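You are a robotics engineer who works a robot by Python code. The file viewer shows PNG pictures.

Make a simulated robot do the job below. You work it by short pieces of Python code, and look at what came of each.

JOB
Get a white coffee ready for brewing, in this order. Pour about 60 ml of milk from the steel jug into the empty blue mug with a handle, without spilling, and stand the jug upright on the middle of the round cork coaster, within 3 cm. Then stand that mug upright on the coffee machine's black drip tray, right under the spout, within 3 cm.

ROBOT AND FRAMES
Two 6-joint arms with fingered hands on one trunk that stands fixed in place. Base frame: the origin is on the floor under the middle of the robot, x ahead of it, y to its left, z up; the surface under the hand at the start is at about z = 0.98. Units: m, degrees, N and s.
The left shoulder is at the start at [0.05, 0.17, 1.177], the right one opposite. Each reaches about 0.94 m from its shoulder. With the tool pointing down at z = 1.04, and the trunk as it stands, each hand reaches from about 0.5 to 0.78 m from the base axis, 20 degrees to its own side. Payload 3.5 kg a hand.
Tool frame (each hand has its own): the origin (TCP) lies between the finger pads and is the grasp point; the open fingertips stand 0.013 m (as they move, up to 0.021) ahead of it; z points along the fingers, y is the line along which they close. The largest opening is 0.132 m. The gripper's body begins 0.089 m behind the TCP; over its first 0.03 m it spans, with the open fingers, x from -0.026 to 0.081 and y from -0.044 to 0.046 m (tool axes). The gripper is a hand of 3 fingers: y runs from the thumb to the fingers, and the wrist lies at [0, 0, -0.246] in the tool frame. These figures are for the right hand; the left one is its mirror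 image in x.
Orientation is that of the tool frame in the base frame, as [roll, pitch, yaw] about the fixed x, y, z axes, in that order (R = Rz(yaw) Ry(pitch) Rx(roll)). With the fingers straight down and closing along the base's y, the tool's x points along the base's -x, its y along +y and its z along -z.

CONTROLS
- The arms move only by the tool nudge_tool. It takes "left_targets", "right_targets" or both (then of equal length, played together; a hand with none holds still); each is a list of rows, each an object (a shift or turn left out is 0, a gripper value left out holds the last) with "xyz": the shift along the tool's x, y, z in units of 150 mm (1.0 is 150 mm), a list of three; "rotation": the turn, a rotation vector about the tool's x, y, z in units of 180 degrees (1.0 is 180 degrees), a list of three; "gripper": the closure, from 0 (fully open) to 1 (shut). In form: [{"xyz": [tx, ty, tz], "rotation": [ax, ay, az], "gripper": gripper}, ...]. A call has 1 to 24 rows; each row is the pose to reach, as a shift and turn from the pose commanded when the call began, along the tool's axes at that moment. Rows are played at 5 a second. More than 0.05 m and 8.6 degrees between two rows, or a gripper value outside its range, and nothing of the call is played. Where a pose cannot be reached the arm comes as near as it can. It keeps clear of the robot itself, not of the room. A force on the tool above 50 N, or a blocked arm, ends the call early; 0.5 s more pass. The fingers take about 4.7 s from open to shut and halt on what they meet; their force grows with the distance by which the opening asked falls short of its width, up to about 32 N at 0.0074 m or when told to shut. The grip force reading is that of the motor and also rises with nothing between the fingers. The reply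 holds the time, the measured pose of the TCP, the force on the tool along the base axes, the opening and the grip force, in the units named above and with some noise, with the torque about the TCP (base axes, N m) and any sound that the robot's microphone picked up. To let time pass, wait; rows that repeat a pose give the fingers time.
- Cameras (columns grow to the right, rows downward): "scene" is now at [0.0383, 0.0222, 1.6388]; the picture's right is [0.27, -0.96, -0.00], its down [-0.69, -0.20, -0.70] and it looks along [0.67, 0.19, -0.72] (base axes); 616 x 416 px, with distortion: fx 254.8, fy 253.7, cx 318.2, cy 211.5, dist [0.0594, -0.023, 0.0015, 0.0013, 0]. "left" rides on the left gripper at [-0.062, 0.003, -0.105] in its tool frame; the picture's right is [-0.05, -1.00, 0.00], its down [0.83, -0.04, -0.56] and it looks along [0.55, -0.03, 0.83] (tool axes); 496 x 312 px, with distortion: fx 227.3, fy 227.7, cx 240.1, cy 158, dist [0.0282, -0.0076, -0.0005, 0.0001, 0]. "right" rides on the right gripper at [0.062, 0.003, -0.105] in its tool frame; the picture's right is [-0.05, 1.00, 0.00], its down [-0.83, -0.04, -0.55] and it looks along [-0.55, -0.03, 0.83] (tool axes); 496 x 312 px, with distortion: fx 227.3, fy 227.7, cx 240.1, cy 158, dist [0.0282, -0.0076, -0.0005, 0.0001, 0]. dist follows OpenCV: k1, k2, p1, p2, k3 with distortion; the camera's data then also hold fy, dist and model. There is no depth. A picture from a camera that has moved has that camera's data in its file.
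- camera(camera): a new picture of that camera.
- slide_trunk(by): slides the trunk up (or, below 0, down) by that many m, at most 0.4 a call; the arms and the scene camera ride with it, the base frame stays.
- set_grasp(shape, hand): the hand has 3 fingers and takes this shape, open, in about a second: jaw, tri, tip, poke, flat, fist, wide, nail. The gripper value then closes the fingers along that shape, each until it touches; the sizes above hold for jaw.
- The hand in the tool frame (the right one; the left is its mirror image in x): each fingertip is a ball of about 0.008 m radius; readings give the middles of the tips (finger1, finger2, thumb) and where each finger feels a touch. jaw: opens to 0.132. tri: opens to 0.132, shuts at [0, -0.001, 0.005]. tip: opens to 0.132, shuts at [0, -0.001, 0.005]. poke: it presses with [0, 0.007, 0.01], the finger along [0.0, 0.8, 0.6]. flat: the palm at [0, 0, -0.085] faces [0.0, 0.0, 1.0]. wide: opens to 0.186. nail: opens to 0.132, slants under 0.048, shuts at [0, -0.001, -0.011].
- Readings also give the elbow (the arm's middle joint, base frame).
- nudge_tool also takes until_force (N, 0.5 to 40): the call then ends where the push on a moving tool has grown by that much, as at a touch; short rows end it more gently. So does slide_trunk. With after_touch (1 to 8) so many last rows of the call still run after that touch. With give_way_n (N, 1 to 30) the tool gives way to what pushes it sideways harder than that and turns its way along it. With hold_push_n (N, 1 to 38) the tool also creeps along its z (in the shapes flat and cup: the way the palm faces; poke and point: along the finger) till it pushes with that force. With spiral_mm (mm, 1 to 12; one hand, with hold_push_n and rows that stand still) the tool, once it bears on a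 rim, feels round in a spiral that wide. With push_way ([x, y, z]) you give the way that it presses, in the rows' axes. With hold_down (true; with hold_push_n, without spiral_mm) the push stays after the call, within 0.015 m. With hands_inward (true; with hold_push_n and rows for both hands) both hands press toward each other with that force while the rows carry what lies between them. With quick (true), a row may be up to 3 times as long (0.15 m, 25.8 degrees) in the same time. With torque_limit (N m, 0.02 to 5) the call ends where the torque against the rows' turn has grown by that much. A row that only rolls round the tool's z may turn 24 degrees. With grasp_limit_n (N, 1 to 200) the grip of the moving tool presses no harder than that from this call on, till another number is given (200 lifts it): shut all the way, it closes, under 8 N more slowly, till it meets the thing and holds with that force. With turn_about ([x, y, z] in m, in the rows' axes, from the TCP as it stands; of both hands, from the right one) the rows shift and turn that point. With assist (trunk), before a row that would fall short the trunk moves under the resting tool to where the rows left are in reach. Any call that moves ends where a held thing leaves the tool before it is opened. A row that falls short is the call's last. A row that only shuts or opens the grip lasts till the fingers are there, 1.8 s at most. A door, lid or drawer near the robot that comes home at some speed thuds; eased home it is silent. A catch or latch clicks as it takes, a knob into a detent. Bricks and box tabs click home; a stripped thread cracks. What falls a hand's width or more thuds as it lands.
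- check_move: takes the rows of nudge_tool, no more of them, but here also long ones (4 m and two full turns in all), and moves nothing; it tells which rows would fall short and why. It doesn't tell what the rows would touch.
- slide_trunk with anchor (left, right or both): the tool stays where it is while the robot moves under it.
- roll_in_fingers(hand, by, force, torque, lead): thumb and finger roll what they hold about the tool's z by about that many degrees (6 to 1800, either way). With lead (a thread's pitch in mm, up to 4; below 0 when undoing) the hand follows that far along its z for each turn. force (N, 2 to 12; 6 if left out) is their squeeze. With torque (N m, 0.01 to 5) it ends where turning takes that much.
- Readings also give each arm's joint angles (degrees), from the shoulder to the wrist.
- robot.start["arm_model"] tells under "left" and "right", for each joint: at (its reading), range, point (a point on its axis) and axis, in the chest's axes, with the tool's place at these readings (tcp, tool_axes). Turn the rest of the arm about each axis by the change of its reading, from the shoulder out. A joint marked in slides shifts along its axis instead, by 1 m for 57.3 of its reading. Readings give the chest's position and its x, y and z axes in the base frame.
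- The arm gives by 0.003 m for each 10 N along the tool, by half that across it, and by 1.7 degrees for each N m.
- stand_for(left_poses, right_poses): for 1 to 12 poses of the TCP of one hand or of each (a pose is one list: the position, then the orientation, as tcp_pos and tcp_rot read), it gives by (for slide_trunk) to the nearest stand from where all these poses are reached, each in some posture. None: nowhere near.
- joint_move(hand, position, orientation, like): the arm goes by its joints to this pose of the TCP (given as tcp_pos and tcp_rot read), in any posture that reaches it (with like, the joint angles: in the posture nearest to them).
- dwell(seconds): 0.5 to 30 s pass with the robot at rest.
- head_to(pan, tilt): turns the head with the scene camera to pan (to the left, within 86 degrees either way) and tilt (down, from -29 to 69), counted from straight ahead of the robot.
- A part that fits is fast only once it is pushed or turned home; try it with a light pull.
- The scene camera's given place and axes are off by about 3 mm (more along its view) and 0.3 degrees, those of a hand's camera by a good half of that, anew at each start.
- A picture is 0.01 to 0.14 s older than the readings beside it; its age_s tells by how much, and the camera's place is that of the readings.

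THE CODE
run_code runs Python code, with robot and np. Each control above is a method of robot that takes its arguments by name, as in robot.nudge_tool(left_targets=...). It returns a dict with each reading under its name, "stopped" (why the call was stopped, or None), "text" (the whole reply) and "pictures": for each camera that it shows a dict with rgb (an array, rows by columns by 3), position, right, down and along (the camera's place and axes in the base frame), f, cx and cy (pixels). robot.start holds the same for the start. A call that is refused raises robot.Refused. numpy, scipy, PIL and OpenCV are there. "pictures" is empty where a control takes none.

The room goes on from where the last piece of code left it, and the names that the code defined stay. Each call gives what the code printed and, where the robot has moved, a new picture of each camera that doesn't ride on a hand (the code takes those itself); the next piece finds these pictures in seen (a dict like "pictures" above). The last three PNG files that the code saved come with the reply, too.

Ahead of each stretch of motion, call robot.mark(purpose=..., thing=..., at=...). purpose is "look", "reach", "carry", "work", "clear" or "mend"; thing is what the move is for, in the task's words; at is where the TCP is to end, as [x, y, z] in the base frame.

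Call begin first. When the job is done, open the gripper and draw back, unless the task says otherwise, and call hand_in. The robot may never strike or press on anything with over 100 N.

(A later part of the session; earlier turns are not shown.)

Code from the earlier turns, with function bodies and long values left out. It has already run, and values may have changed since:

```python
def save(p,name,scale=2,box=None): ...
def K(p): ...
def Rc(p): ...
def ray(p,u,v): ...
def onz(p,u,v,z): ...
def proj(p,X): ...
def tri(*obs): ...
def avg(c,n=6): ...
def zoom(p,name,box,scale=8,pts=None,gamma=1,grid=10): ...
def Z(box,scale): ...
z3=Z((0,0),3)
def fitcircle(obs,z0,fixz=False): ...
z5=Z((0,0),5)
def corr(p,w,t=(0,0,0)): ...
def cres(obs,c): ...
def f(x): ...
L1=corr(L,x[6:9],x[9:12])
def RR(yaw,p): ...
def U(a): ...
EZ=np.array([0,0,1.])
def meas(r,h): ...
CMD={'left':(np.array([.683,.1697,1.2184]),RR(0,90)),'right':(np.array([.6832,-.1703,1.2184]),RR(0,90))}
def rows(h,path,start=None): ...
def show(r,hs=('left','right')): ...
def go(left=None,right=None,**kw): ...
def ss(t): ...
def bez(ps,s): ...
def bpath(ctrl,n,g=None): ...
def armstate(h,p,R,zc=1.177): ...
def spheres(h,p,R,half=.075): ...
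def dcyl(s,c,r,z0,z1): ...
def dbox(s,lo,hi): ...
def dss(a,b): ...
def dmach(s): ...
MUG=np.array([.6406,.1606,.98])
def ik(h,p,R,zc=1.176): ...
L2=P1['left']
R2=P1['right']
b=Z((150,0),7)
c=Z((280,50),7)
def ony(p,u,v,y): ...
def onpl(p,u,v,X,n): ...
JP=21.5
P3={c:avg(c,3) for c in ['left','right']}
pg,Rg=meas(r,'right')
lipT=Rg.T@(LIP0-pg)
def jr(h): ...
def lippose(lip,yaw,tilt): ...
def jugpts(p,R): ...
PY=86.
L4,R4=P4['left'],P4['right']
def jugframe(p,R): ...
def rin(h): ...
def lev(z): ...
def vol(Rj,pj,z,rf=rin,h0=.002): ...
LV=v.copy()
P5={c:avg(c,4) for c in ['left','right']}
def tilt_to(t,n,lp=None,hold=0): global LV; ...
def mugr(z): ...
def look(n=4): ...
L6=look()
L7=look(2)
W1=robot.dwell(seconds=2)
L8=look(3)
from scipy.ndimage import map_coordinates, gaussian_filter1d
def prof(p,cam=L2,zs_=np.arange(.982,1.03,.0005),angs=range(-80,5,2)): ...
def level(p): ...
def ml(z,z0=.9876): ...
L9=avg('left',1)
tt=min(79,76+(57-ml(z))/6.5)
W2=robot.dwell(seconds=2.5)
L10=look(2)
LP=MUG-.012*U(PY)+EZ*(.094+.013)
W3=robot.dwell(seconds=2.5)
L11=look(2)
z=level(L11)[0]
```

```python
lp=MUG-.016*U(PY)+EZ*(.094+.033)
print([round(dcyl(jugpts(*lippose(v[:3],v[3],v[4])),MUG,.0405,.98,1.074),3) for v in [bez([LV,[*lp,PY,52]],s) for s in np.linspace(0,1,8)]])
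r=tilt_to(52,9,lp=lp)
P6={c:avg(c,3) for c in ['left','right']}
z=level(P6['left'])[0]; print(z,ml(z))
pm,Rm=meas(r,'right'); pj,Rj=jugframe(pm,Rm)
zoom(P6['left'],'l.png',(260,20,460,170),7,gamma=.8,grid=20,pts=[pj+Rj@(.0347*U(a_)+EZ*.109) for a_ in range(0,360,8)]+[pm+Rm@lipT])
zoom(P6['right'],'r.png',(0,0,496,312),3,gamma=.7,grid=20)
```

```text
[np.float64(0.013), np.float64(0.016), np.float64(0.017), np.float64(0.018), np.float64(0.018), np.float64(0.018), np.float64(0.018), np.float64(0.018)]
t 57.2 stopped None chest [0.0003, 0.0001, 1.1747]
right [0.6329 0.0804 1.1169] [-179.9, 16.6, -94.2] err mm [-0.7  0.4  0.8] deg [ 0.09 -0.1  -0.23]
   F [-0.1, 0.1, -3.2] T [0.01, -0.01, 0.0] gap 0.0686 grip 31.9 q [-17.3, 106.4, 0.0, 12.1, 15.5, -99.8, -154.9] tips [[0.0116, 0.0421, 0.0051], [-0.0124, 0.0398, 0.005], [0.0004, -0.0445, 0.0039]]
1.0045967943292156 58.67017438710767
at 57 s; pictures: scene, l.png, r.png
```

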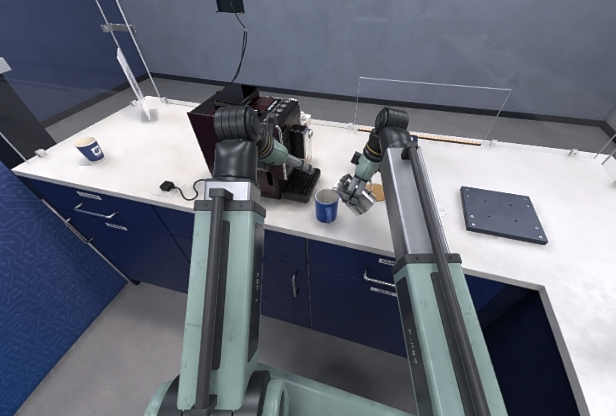

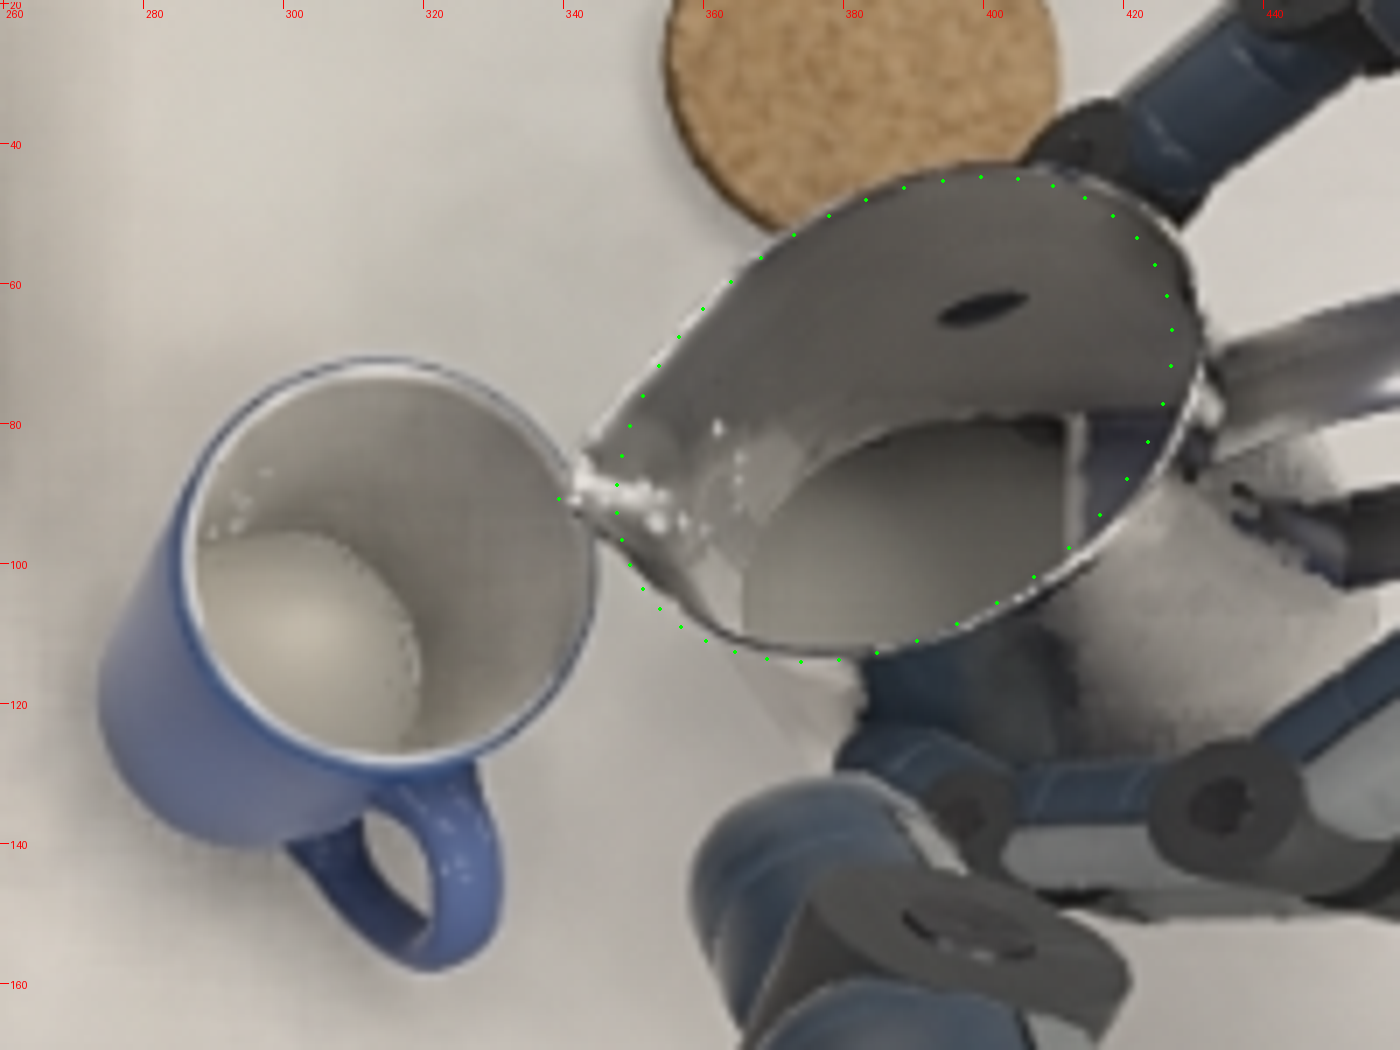

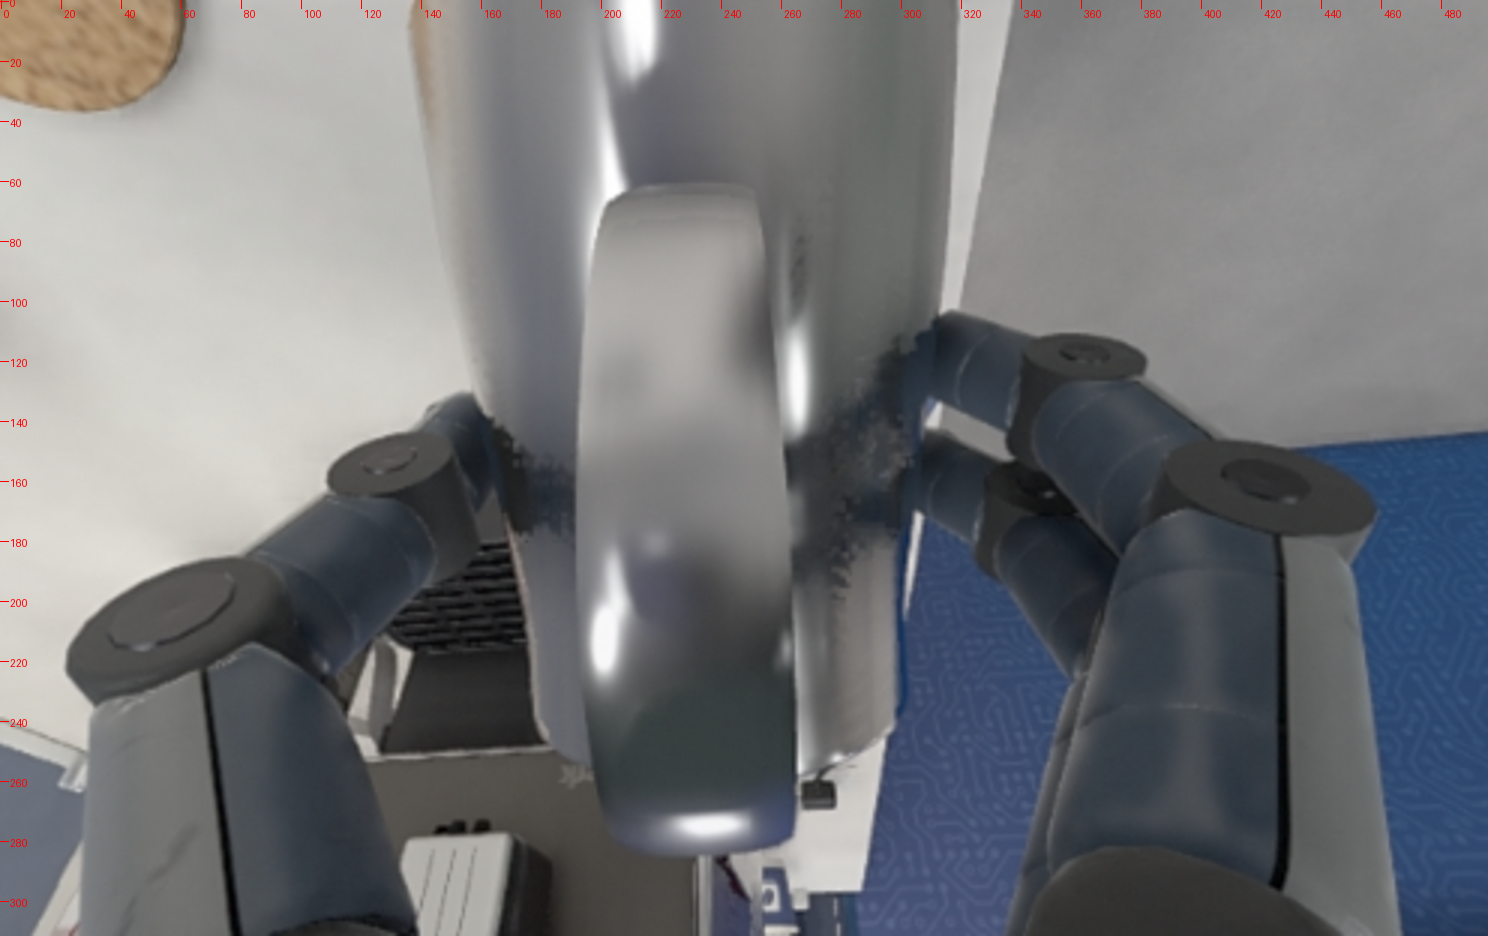

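```python
CY=48.
COA=np.array([.812,.008,.985])
GC=COA+EZ*.0635-.0025*U(CY)+.0012*U(CY+90)
p0=CMD['right'][0]
ctrl=[[*p0,PY,JP+52],[.66,.03,1.115,72,40],[*(GC+EZ*.06),CY,JP+1.4],[*(GC+EZ*.007),CY,JP+1.4]]
path=bpath(ctrl,20)
CUP=np.array([.955,.07,.98])
ok=True
for p,R,_ in path:
    j=jugpts(p,R); s=spheres('right',p,R,.045); q=ik('right',p,R)
    dd=(j[:,2].min(),dcyl(j,MUG,.0405,.98,1.074),dcyl(np.vstack([j,s]),CUP,.045,.98,1.04))
    ok&= dd[0]>.988 and dd[1]>.012 and dd[2]>.03 and q[5]>-168.5
    print(p,np.round(q,1),np.round(dd,3))
t=robot.check_move(right_targets=rows('right',path))['text']; print(t)
if ok and t.startswith('every'):
    robot.mark(purpose='carry',thing='steel jug to the cork coaster',at=GC.tolist())
    r=go(right=path)
    R_=path[-1][1]
    r=go(right=[(GC+EZ*dz,R_) for dz in (.005,.003,.0015,0,-.001,-.002,-.003,-.004)],until_force=2.5)
    print(r['text'])
    P7={c:avg(c,3) for c in ['left','right']}
    zoom(P7['left'],'l.png',(296,0,496,150),7,gamma=.8,grid=20)
    zoom(P7['right'],'r.png',(0,0,496,312),3,gamma=.7,grid=20)
```

```text
[0.6342 0.0789 1.116 ] [ -16.9  106.1   12.    16.2  -99.3 -155.1] [1.04  0.019 0.229]
[0.6361 0.0759 1.116 ] [ -15.9  106.    11.8   18.1  -98.4 -155. ] [1.039 0.021 0.227]
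[0.6397 0.0712 1.1158] [ -14.3  105.6   11.5   21.   -96.7 -154.9] [1.038 0.024 0.223]
[0.6455 0.0653 1.1155] [ -12.4  105.1   11.1   24.6  -94.5 -154.7] [1.037 0.029 0.218]
[0.6539 0.0585 1.115 ] [ -10.2  104.3   10.7   28.7  -91.7 -154.5] [1.036 0.035 0.21 ]
[0.6652 0.0513 1.1142] [  -8.   103.2   10.4   32.9  -88.3 -154.5] [1.036 0.042 0.201]
[0.6791 0.0441 1.113 ] [  -5.9  101.9   10.1   37.1  -84.3 -154.5] [1.035 0.051 0.189]
[0.6953 0.037  1.1111] [  -4.2  100.4    9.9   41.2  -80.  -154.7] [1.035 0.061 0.176]
[0.7131 0.0305 1.1086] [  -2.8   98.7    9.8   44.9  -75.3 -155. ] [1.034 0.073 0.162]
[0.7314 0.0247 1.1053] [  -1.8   97.     9.8   48.2  -70.6 -155.6] [1.032 0.086 0.147]
[0.7493 0.0198 1.101 ] [  -1.2   95.4    9.9   51.2  -66.  -156.4] [1.03  0.099 0.129]
[0.7658 0.0157 1.096 ] [  -0.9   93.9   10.1   53.8  -61.9 -157.2] [1.027 0.11  0.112]
[0.7799 0.0125 1.0901] [  -0.7   92.5   10.2   55.9  -58.3 -158.2] [1.023 0.122 0.098]
[0.7913 0.0102 1.0837] [  -0.7   91.2   10.4   57.7  -55.4 -159.2] [1.017 0.131 0.087]
[0.7995 0.0086 1.0771] [  -0.7   90.2   10.6   59.1  -53.2 -160.2] [1.012 0.137 0.078]
[0.8049 0.0077 1.0706] [  -0.8   89.3   10.7   60.2  -51.8 -161.1] [1.006 0.142 0.073]
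[0.8078 0.0072 1.0647] [  -0.8   88.6   10.7   60.9  -50.9 -161.8] [1.    0.145 0.07 ]
[0.8091 0.007  1.0598] [  -0.8   88.1   10.8   61.4  -50.4 -162.3] [0.995 0.146 0.069]
[0.8094 0.0069 1.0566] [  -0.8   87.8   10.8   61.7  -50.2 -162.7] [0.992 0.146 0.068]
[0.8094 0.0069 1.0555] [  -0.8   87.7   10.8   61.7  -50.1 -162.8] [0.991 0.146 0.068]
every row is in reach
right fingertips at the last pose, as now bent (base frame): [[0.777, 0.035, 1.044], [0.785, 0.041, 1.066], [0.845, -0.02, 1.055]]
t 61.8 stopped None chest [0.0004, -0.0002, 1.1747]
right [0.8094 0.0065 1.0573] [-179.9, 67.4, -132.0] err mm [-0.  -0.4  1.8] deg [ 0.2  -0.23 -0.09]
   F [0.9, 0.0, -3.2] T [0.0, 0.03, 0.0] gap 0.0686 grip 32.2 q [-0.8, 87.8, 0.0, 10.7, 61.9, -49.9, -162.8] tips [[0.0116, 0.0421, 0.0051], [-0.0124, 0.0398, 0.005], [0.0004, -0.0445, 0.0039]]
t 63.7 stopped stopped in row 7 (right hand): the force on the tool changed by as much as was asked; the commanded pose now lies on the row's line, as far along as the tool got chest [0.0001, -0.0002, 1.1747]
right [0.8073 0.0065 1.0489] [-179.9, 67.3, -132.0] err mm [0. 0. 0.] deg [0. 0. 0.]
   F [0.7, -0.8, -0.7] T [-0.04, 0.02, -0.01] gap 0.0686 grip 31.8 q [-0.8, 87.1, 0.0, 10.7, 62.3, -49.6, -163.6] tips [[0.0116, 0.0421, 0.0051], [-0.0124, 0.0398, 0.005], [0.0004, -0.0445, 0.0039]]
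time: 63.7
left_tcp_pos: [0.5509, 0.2605, 1.2413]
left_tcp_rot: [180.0, 40.0, 179.9]
left_ft_force: [0.3, -0.5, 0.7]
left_ft_torque: [0.01, -0.01, -0.01]
left_finger_gap: 0.1318
left_grip_force: 0.0
left_shape: jaw
left_fingertips: [[-0.0111, 0.0749, 0.0046], [0.0116, 0.0736, 0.0048], [-0.0002, -0.075, 0.0046]]
left_joint angles: [14.9, 125.7, 0.0, 0.8, 9.5, -86.8, 77.8]
left_elbow: [0.3149, 0.2396, 1.374]
right_tcp_pos: [0.8073, 0.0065, 1.0489]
right_tcp_rot: [-179.9, 67.3, -132.0]
right_ft_force: [0.7, -0.8, -0.7]
right_ft_torque: [-0.04, 0.02, -0.01]
right_finger_gap: 0.0686
right_grip_force: 31.8
right_shape: jaw
right_fingertips: [[0.0116, 0.0421, 0.0051], [-0.0124, 0.0398, 0.005], [0.0004, -0.0445, 0.0039]]
right_touch: [[0.0123, 0.0381, 0.0058], [-0.011, 0.0349, 0.004], [0.0009, -0.0402, 0.0014]]
right_joint angles: [-0.8, 87.1, 0.0, 10.7, 62.3, -49.6, -163.6]
right_elbow: [0.5558, -0.1624, 1.1494]
right joints allow a turn about the tool's z of: [330.0, -10.0]
trunk travel left (down, up): [-0.662, 0.048]
chest position: [0.0001, -0.0002, 1.1747]
chest axes: [[1.0, 0.0, -0.0001], [0.0, 1.0, -0.0001], [0.0001, 0.0001, 1.0]]
head pan, tilt: [15.9, 45.7]
stopped in row 7 (right hand): the force on the tool changed by as much as was asked; the commanded pose now lies on the row's line, as far along as the tool got
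at 64 s; pictures: scene, l.png, r.png
```

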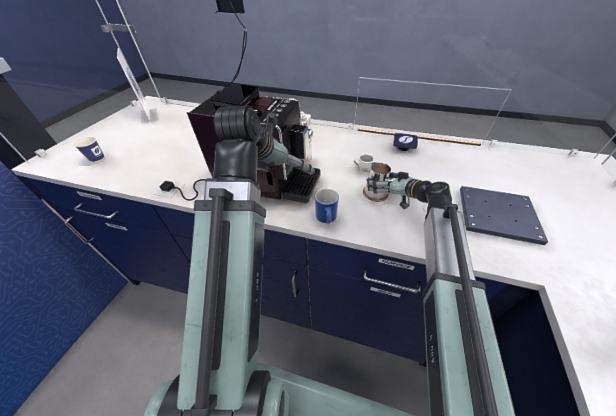

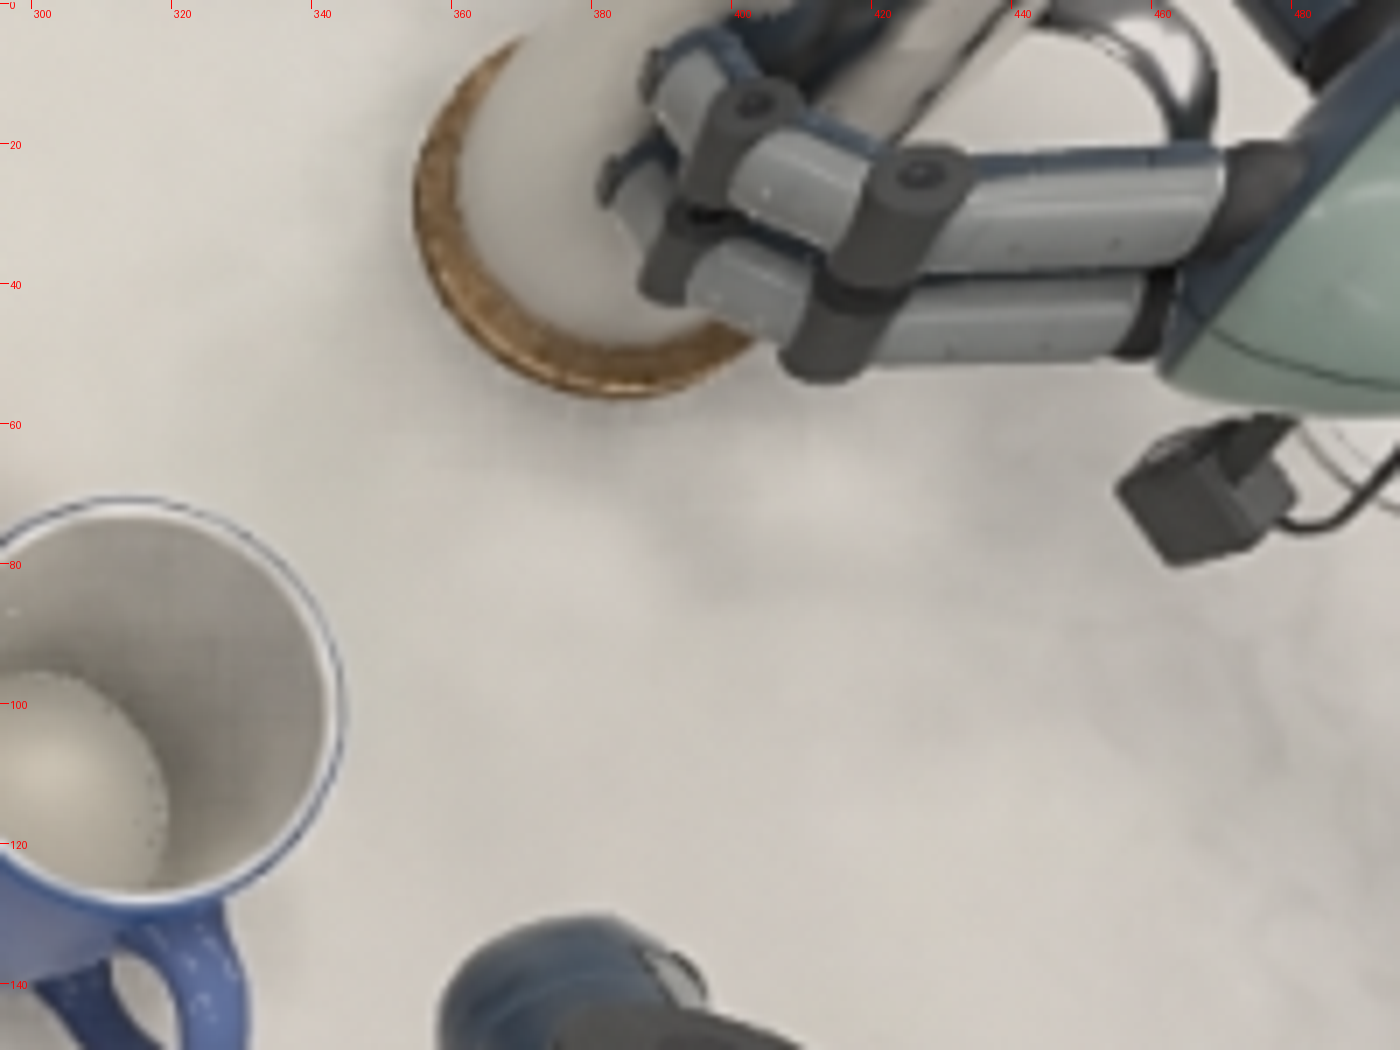

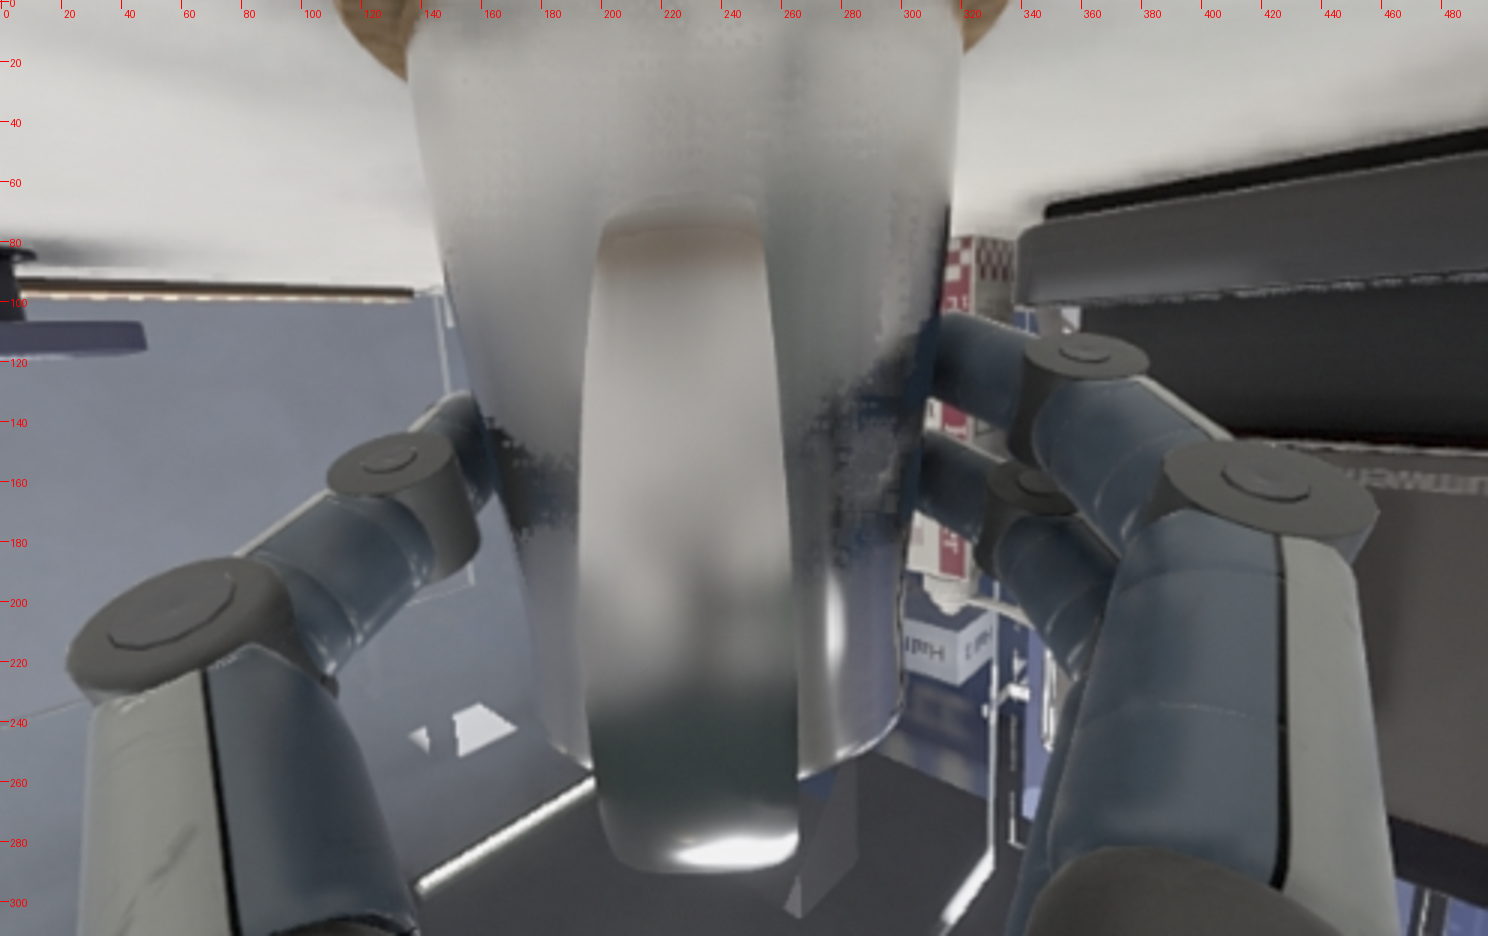

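```python
p0,R0=CMD['right']
END=np.array([.775,-.145,1.13])
path=[(p0,R0,.2)]+bpath([[*p0,CY,22.7],[*(p0-.085*U(CY)+EZ*.04),CY,25],[*END,68,34]],14,g=lambda t:max(0,.2-.6*t))
ok=True
for p,R,g in path:
    s=spheres('right',p,R,.075-.066*g); q=ik('right',p,R)
    dd=(dcyl(s,COA,.039,.98,1.095),dcyl(s,COA-.063*U(CY),.014,1.0,1.085)); ok&=min(dd)>.004 and q[5]>-168.5
    print(p,np.round(q,1),np.round(dd,3))
t=robot.check_move(right_targets=rows('right',path))['text']; print(t)
if ok and t.startswith('every'):
    robot.mark(purpose='clear',thing='steel jug',at=END.tolist())
    r=go(right=path)
    P8={c:avg(c,4) for c in ['left','right','scene']}
    zoom(P8['left'],'l.png',(246,0,496,170),6,gamma=.8,grid=20)
    zoom(P8['right'],'r.png',(0,0,496,312),3,gamma=.7,grid=20)
    zoom(P8['right'],'r2.png',(280,100,380,220),9,gamma=.6)
    z=level(P8['left'])[0]; print(z,ml(z))
```

```text
[0.8073 0.0065 1.0489] [  -0.8   87.    10.7   62.5  -49.7 -163.8] [0.007 0.006]
[0.8057 0.0047 1.0501] [  -0.6   87.1   10.6   62.4  -50.  -163.7] [0.01  0.009]
[ 0.8012 -0.0006  1.0533] [  -0.1   87.5   10.3   62.1  -50.7 -163.5] [0.014 0.016]
[ 0.795  -0.0088  1.0584] [   0.7   88.1   10.    61.5  -52.  -163.1] [0.019 0.025]
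[ 0.7879 -0.0195  1.0648] [   1.8   88.9    9.7   60.9  -54.  -162.8] [0.026 0.035]
[ 0.7811 -0.0325  1.0723] [   3.2   89.9    9.6   60.2  -56.7 -162.7] [0.031 0.042]
[ 0.7751 -0.0471  1.0806] [   4.9   91.     9.6   59.5  -60.2 -162.7] [0.037 0.039]
[ 0.7708 -0.063   1.0892] [   6.6   92.3    9.9   58.8  -64.3 -163.1] [0.045 0.035]
[ 0.7683 -0.0794  1.0978] [   8.4   93.5   10.5   58.2  -68.9 -163.7] [0.055 0.036]
[ 0.7676 -0.0956  1.1061] [  10.1   94.7   11.2   57.5  -73.5 -164.7] [0.067 0.042]
[ 0.7685 -0.111   1.1137] [  11.5   95.8   12.1   56.9  -78.  -165.8] [0.079 0.052]
[ 0.7703 -0.1245  1.1203] [  12.7   96.6   13.    56.3  -82.  -167. ] [0.091 0.062]
[ 0.7725 -0.1353  1.1255] [  13.5   97.3   13.8   55.8  -85.1 -168.1] [0.1   0.071]
[ 0.7743 -0.1424  1.1288] [  14.    97.7   14.4   55.4  -87.2 -168.9] [0.107 0.078]
[ 0.775 -0.145  1.13 ] [  14.2   97.8   14.6   55.3  -88.  -169.2] [0.109 0.08 ]
every row is in reach
right fingertips at the last pose, as now bent (base frame): [[0.737, -0.131, 1.118], [0.744, -0.119, 1.138], [0.82, -0.158, 1.128]]
at 64 s; pictures: scene
```

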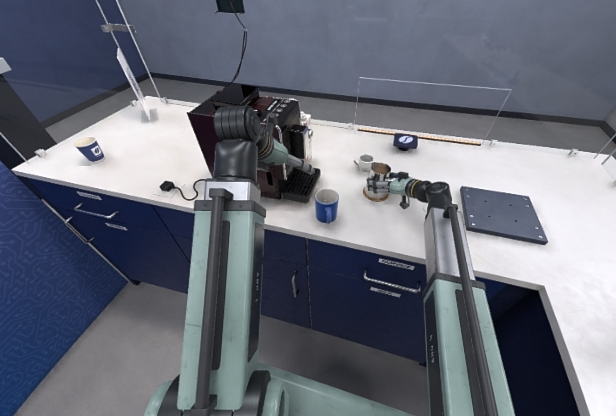

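```python
END=np.array([.775,-.14,1.135])
path=[(p0,R0,.2)]+bpath([[*p0,CY,22.7],[*(p0-.085*U(CY)+EZ*.04),CY,25],[*END,68,37]],14,g=lambda t:max(0,.2-.6*t))
print(ik('right',*path[-1][:2]))
robot.mark(purpose='clear',thing='steel jug',at=END.tolist())
r=go(right=path)
P8={c:avg(c,4) for c in ['left','right','scene']}
zoom(P8['left'],'l.png',(246,0,496,170),6,gamma=.8,grid=20)
zoom(P8['right'],'r.png',(0,0,496,312),3,gamma=.7,grid=20)
zoom(P8['right'],'r2.png',(260,100,370,220),9,gamma=.6)
z=level(P8['left'])[0]; print(z,ml(z))
```

```text
[  13.1477   99.0916   14.7518   52.129   -88.4952 -167.4249]
t 68.3 stopped None chest [0.0002, -0.0004, 1.1748]
right [ 0.777  -0.1392  1.1369] [179.8, 52.8, -112.0] err mm [2.  0.8 1.9] deg [-0.14  0.19  0.16]
   F [0.4, -0.5, 1.0] T [0.03, 0.0, 0.02] gap 0.1307 grip 0.1 q [13.0, 99.2, 0.0, 14.8, 51.9, -88.5, -167.1] tips [[0.0121, 0.0737, 0.0049], [-0.0126, 0.0743, 0.0048], [0.0005, -0.075, 0.0037]]
1.0037864548700368 55.81754812795852
at 68 s; pictures: scene, l.png, r.png, r2.png
```

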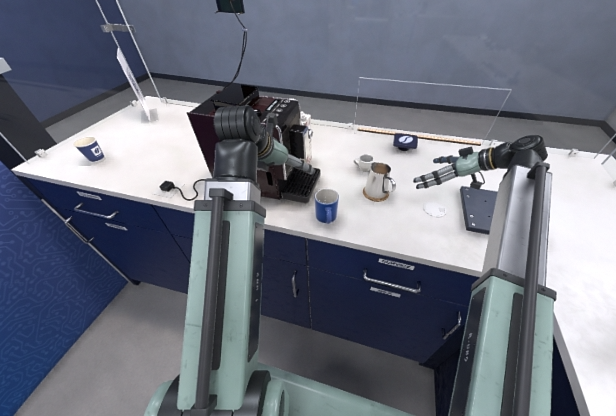

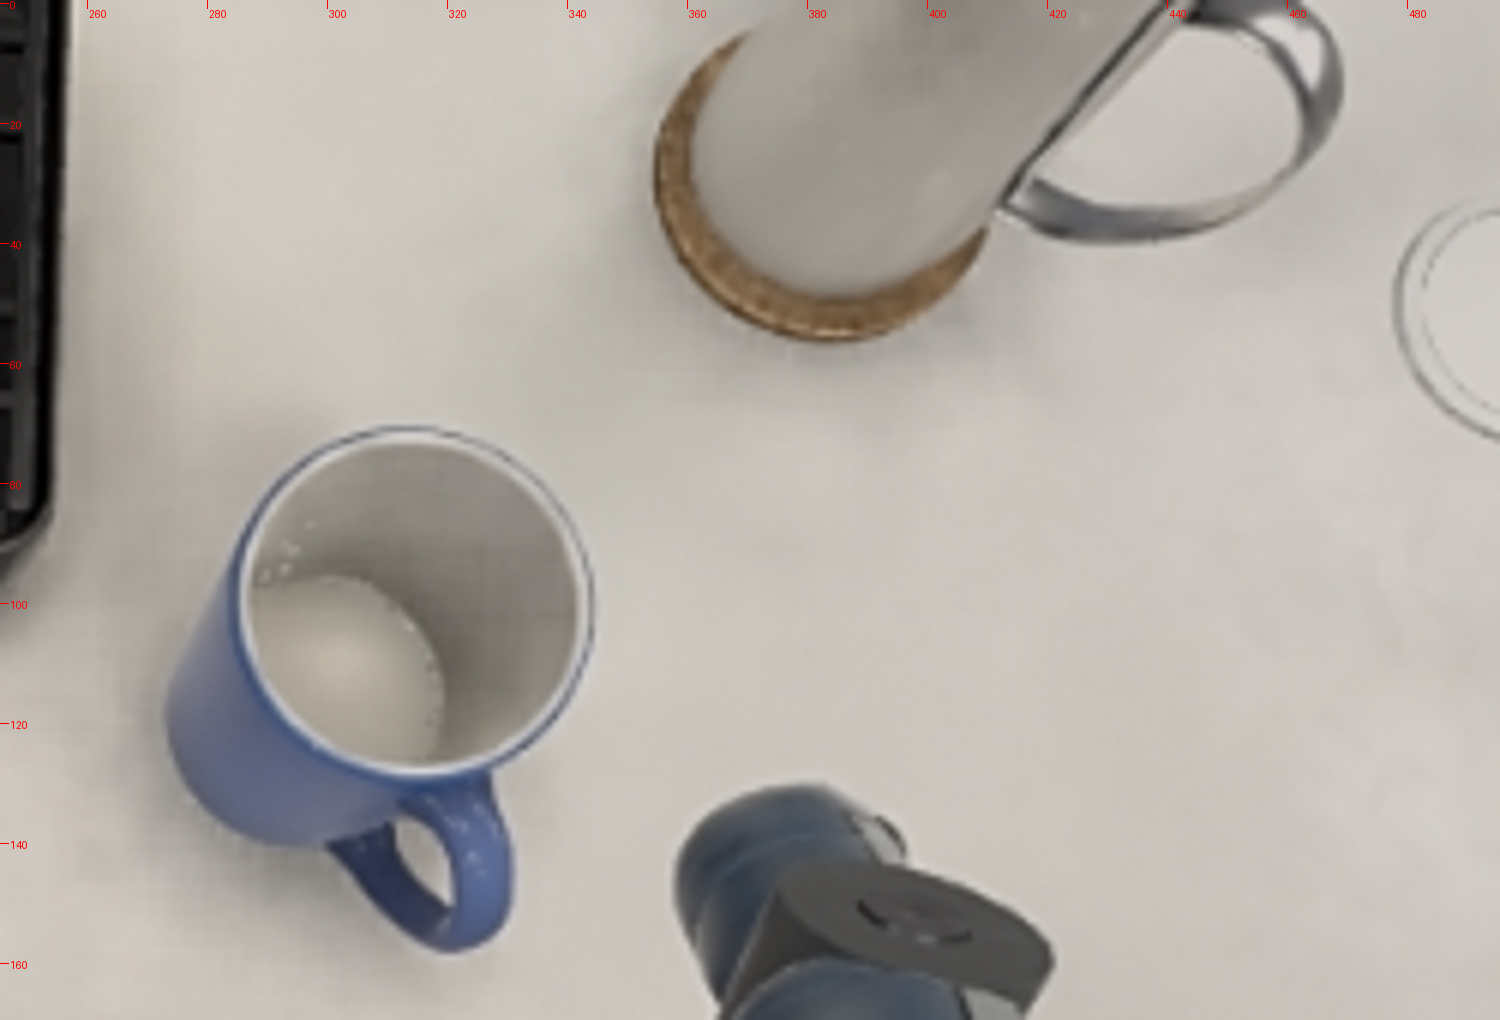

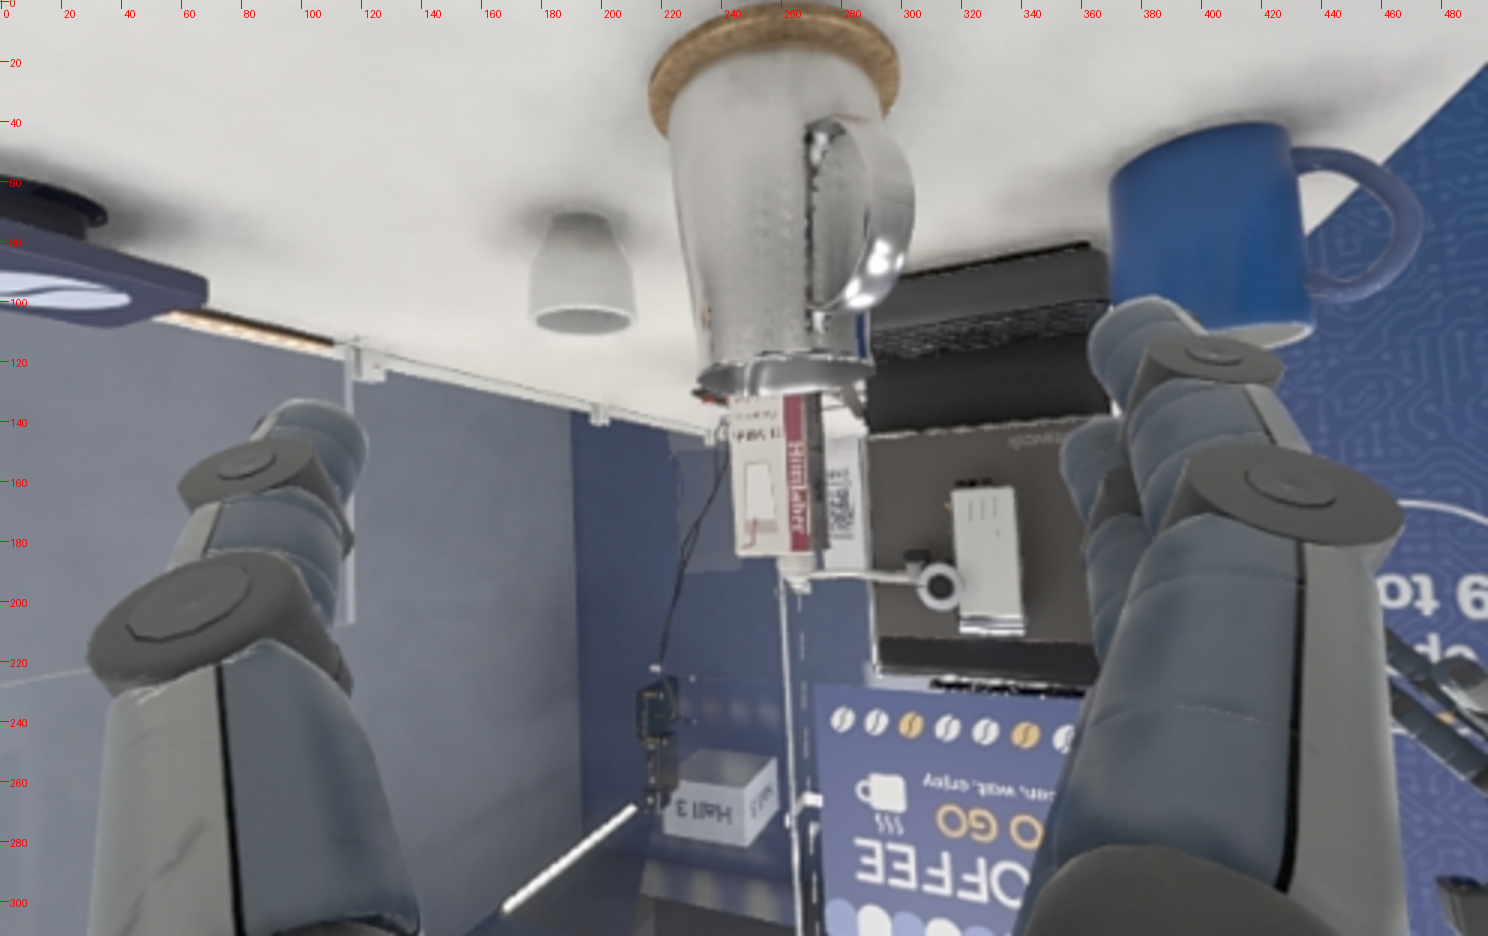

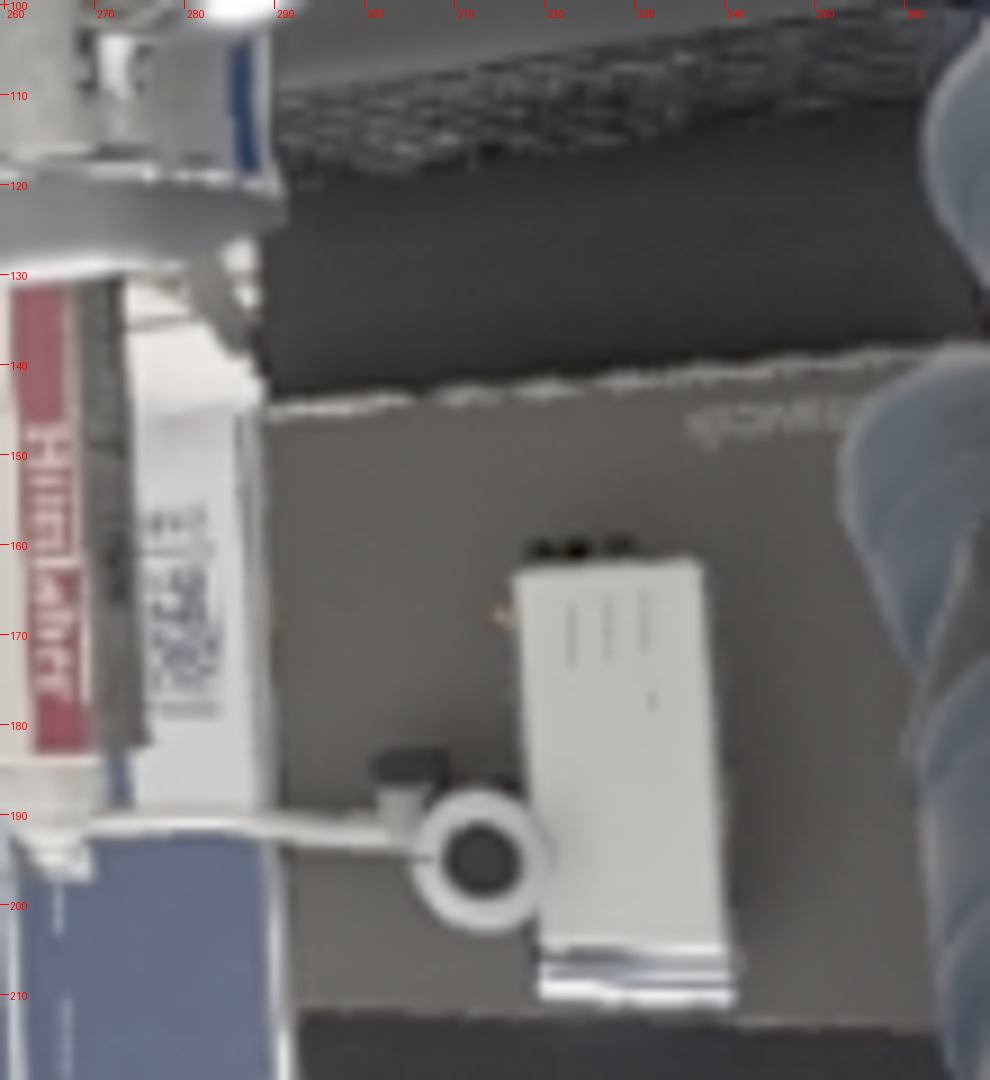

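```python
R8=P8['right']; R7=P7['right']; e=Z((110,170),9); g_=Z((260,100),9)
print('housing near bottom',tri((R4,*e(636,778)),(R8,*g_(702,559)),(R2,*c(434,673))) if callable(c) else None)
c=Z((280,50),7)
print('housing near bottom',tri((R4,*e(636,778)),(R8,*g_(702,559)),(R2,*c(434,673))))
print('housing far bottom',tri((R4,*e(349,789)),(R8,*g_(513,570)),(R2,*c(287,670))))
print('noz near',tri((R4,*e(551,733)),(R8,*g_(620,535))))
print('noz mid',tri((R4,*e(487,736)),(R8,*g_(577,538))),tri((R4,*e(487,736)),(R8,*g_(543,539))))
print('noz far',tri((R4,*e(444,746)),(R8,*g_(543,539))),tri((R4,*e(444,746)),(R8,*g_(577,538))))
for y in (.305,.31,.315,.32): print('panel edge',y,ony(R4,*e(500,521),y),ony(R8,*g_(600,380),y),ony(R2,*c(450,482),y),ony(R7,*z3(1420,445),y),ony(L1,*z5(380,90),y),ony(L2,*b(354,100),y))
for y in (.235,.24): print('tray front top',ony(R7,*z3(1400,277),y),ony(R2,*c(280,245),y),ony(R8,*g_(600,50),y),ony(L1,*z5(908,5),y),ony(L2,*b(742,250),y))
print(onz(L1,*z5(908,5),1.024),onz(L2,*b(742,250),1.024))
zoom(R7,'r.png',(330,30,496,180),8,gamma=.6)
for yw in (30,32,34,36):
  for pt in (10,14,18):
    print(yw,pt,np.round(ik('left',MUG+EZ*.048-.002*U(yw),RR(yw,pt),1.175),1))
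# finger joint places from the right picture of the closed hand
R3=P3['right']
for nm,q,xs in (('f mid',(1272,483),.023),('f dist',(1088,353),.021),('t mid',(175,620),.011),('t dist',(390,460),.009)):
    print(nm,Rg.T@(onpl(R3,*z3(*q),pg+Rg[:,0]*xs,Rg[:,0])-pg))
```

```text
housing near bottom (array([0.7338, 0.262 , 1.1364]), [np.float64(0.00024832786793001736), np.float64(0.00036296689128287974), np.float64(0.0004484085508381105)])
housing near bottom (array([0.7338, 0.262 , 1.1364]), [np.float64(0.00024832786793001736), np.float64(0.00036296689128287974), np.float64(0.0004484085508381105)])
housing far bottom (array([0.7742, 0.2593, 1.1367]), [np.float64(0.0008892468056341982), np.float64(0.0005944340180173852), np.float64(0.0009676589567356534)])
noz near (array([0.7513, 0.2719, 1.1287]), [np.float64(0.0005191213547490831), np.float64(0.000519121354749008)])
noz mid (array([0.7608, 0.2715, 1.1288]), [np.float64(0.0006061322002834087), np.float64(0.0006061322002834358)]) (array([0.7694, 0.2886, 1.1268]), [np.float64(0.0016655218543958977), np.float64(0.0016655218543957817)])
noz far (array([0.7688, 0.2751, 1.1288]), [np.float64(0.00019841667880341499), np.float64(0.0001984166788029896)]) (array([0.7604, 0.259 , 1.1306]), [np.float64(0.0007575664481163635), np.float64(0.0007575664481162931)])
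panel edge 0.305 [0.7801 0.305  1.0885] [0.7552 0.305  1.0884] [0.7493 0.305  1.0872] [0.713 0.305 1.086] [0.7277 0.305  1.1036] [0.7051 0.305  1.1328]
panel edge 0.31 [0.7826 0.31   1.0871] [0.7555 0.31   1.0878] [0.7514 0.31   1.0872] [0.7129 0.31   1.0866] [0.727  0.31   1.0954] [0.7261 0.31   1.1057]
panel edge 0.315 [0.7851 0.315  1.0857] [0.7557 0.315  1.0873] [0.7535 0.315  1.0873] [0.7127 0.315  1.0873] [0.7264 0.315  1.0871] [0.747  0.315  1.0786]
panel edge 0.32 [0.7875 0.32   1.0844] [0.7559 0.32   1.0867] [0.7556 0.32   1.0874] [0.7125 0.32   1.088 ] [0.7258 0.32   1.0789] [0.768  0.32   1.0515]
tray front top [0.7253 0.235  1.0232] [0.7651 0.235  1.0236] [0.7475 0.235  1.0228] [0.7441 0.235  1.0282] [0.7744 0.235  1.0022]
tray front top [0.7253 0.24   1.0231] [0.7678 0.24   1.0229] [0.7477 0.24   1.0214] [0.7441 0.24   1.0048] [0.7304 0.24   1.0665]
[0.7441 0.2359 1.024 ] [0.7595 0.2367 1.024 ]
30 10 [ -19.1   75.4   -0.3  -89.5  -48.1 -169.3]
30 14 [ -18.8   77.8   -0.4  -82.1  -47.4 -176.1]
30 18 [-18.3  80.1  -0.4 -74.6 -47.4 176.9]
32 10 [ -19.9   75.7    0.1  -88.7  -50.8 -169.6]
32 14 [ -19.5   78.    -0.   -81.7  -50.1 -175.9]
32 18 [-19.   80.2  -0.1 -74.6 -50.  177.7]
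34 10 [ -20.6   75.9    0.4  -87.9  -53.5 -169.8]
34 14 [ -20.2   78.1    0.3  -81.3  -52.8 -175.6]
34 18 [-19.7  80.4   0.3 -74.6 -52.6 178.4]
36 10 [ -21.3   76.1    0.8  -87.2  -56.  -169.9]
36 14 [ -20.9   78.3    0.7  -80.9  -55.4 -175.3]
36 18 [-20.3  80.5   0.7 -74.6 -55.2 179.1]
f mid [ 0.023   0.0545 -0.0507]
f dist [ 0.021   0.0533 -0.0157]
t mid [ 0.011  -0.0578 -0.0509]
t dist [ 0.009  -0.0492 -0.0162]
at 68 s; pictures: r.png
```

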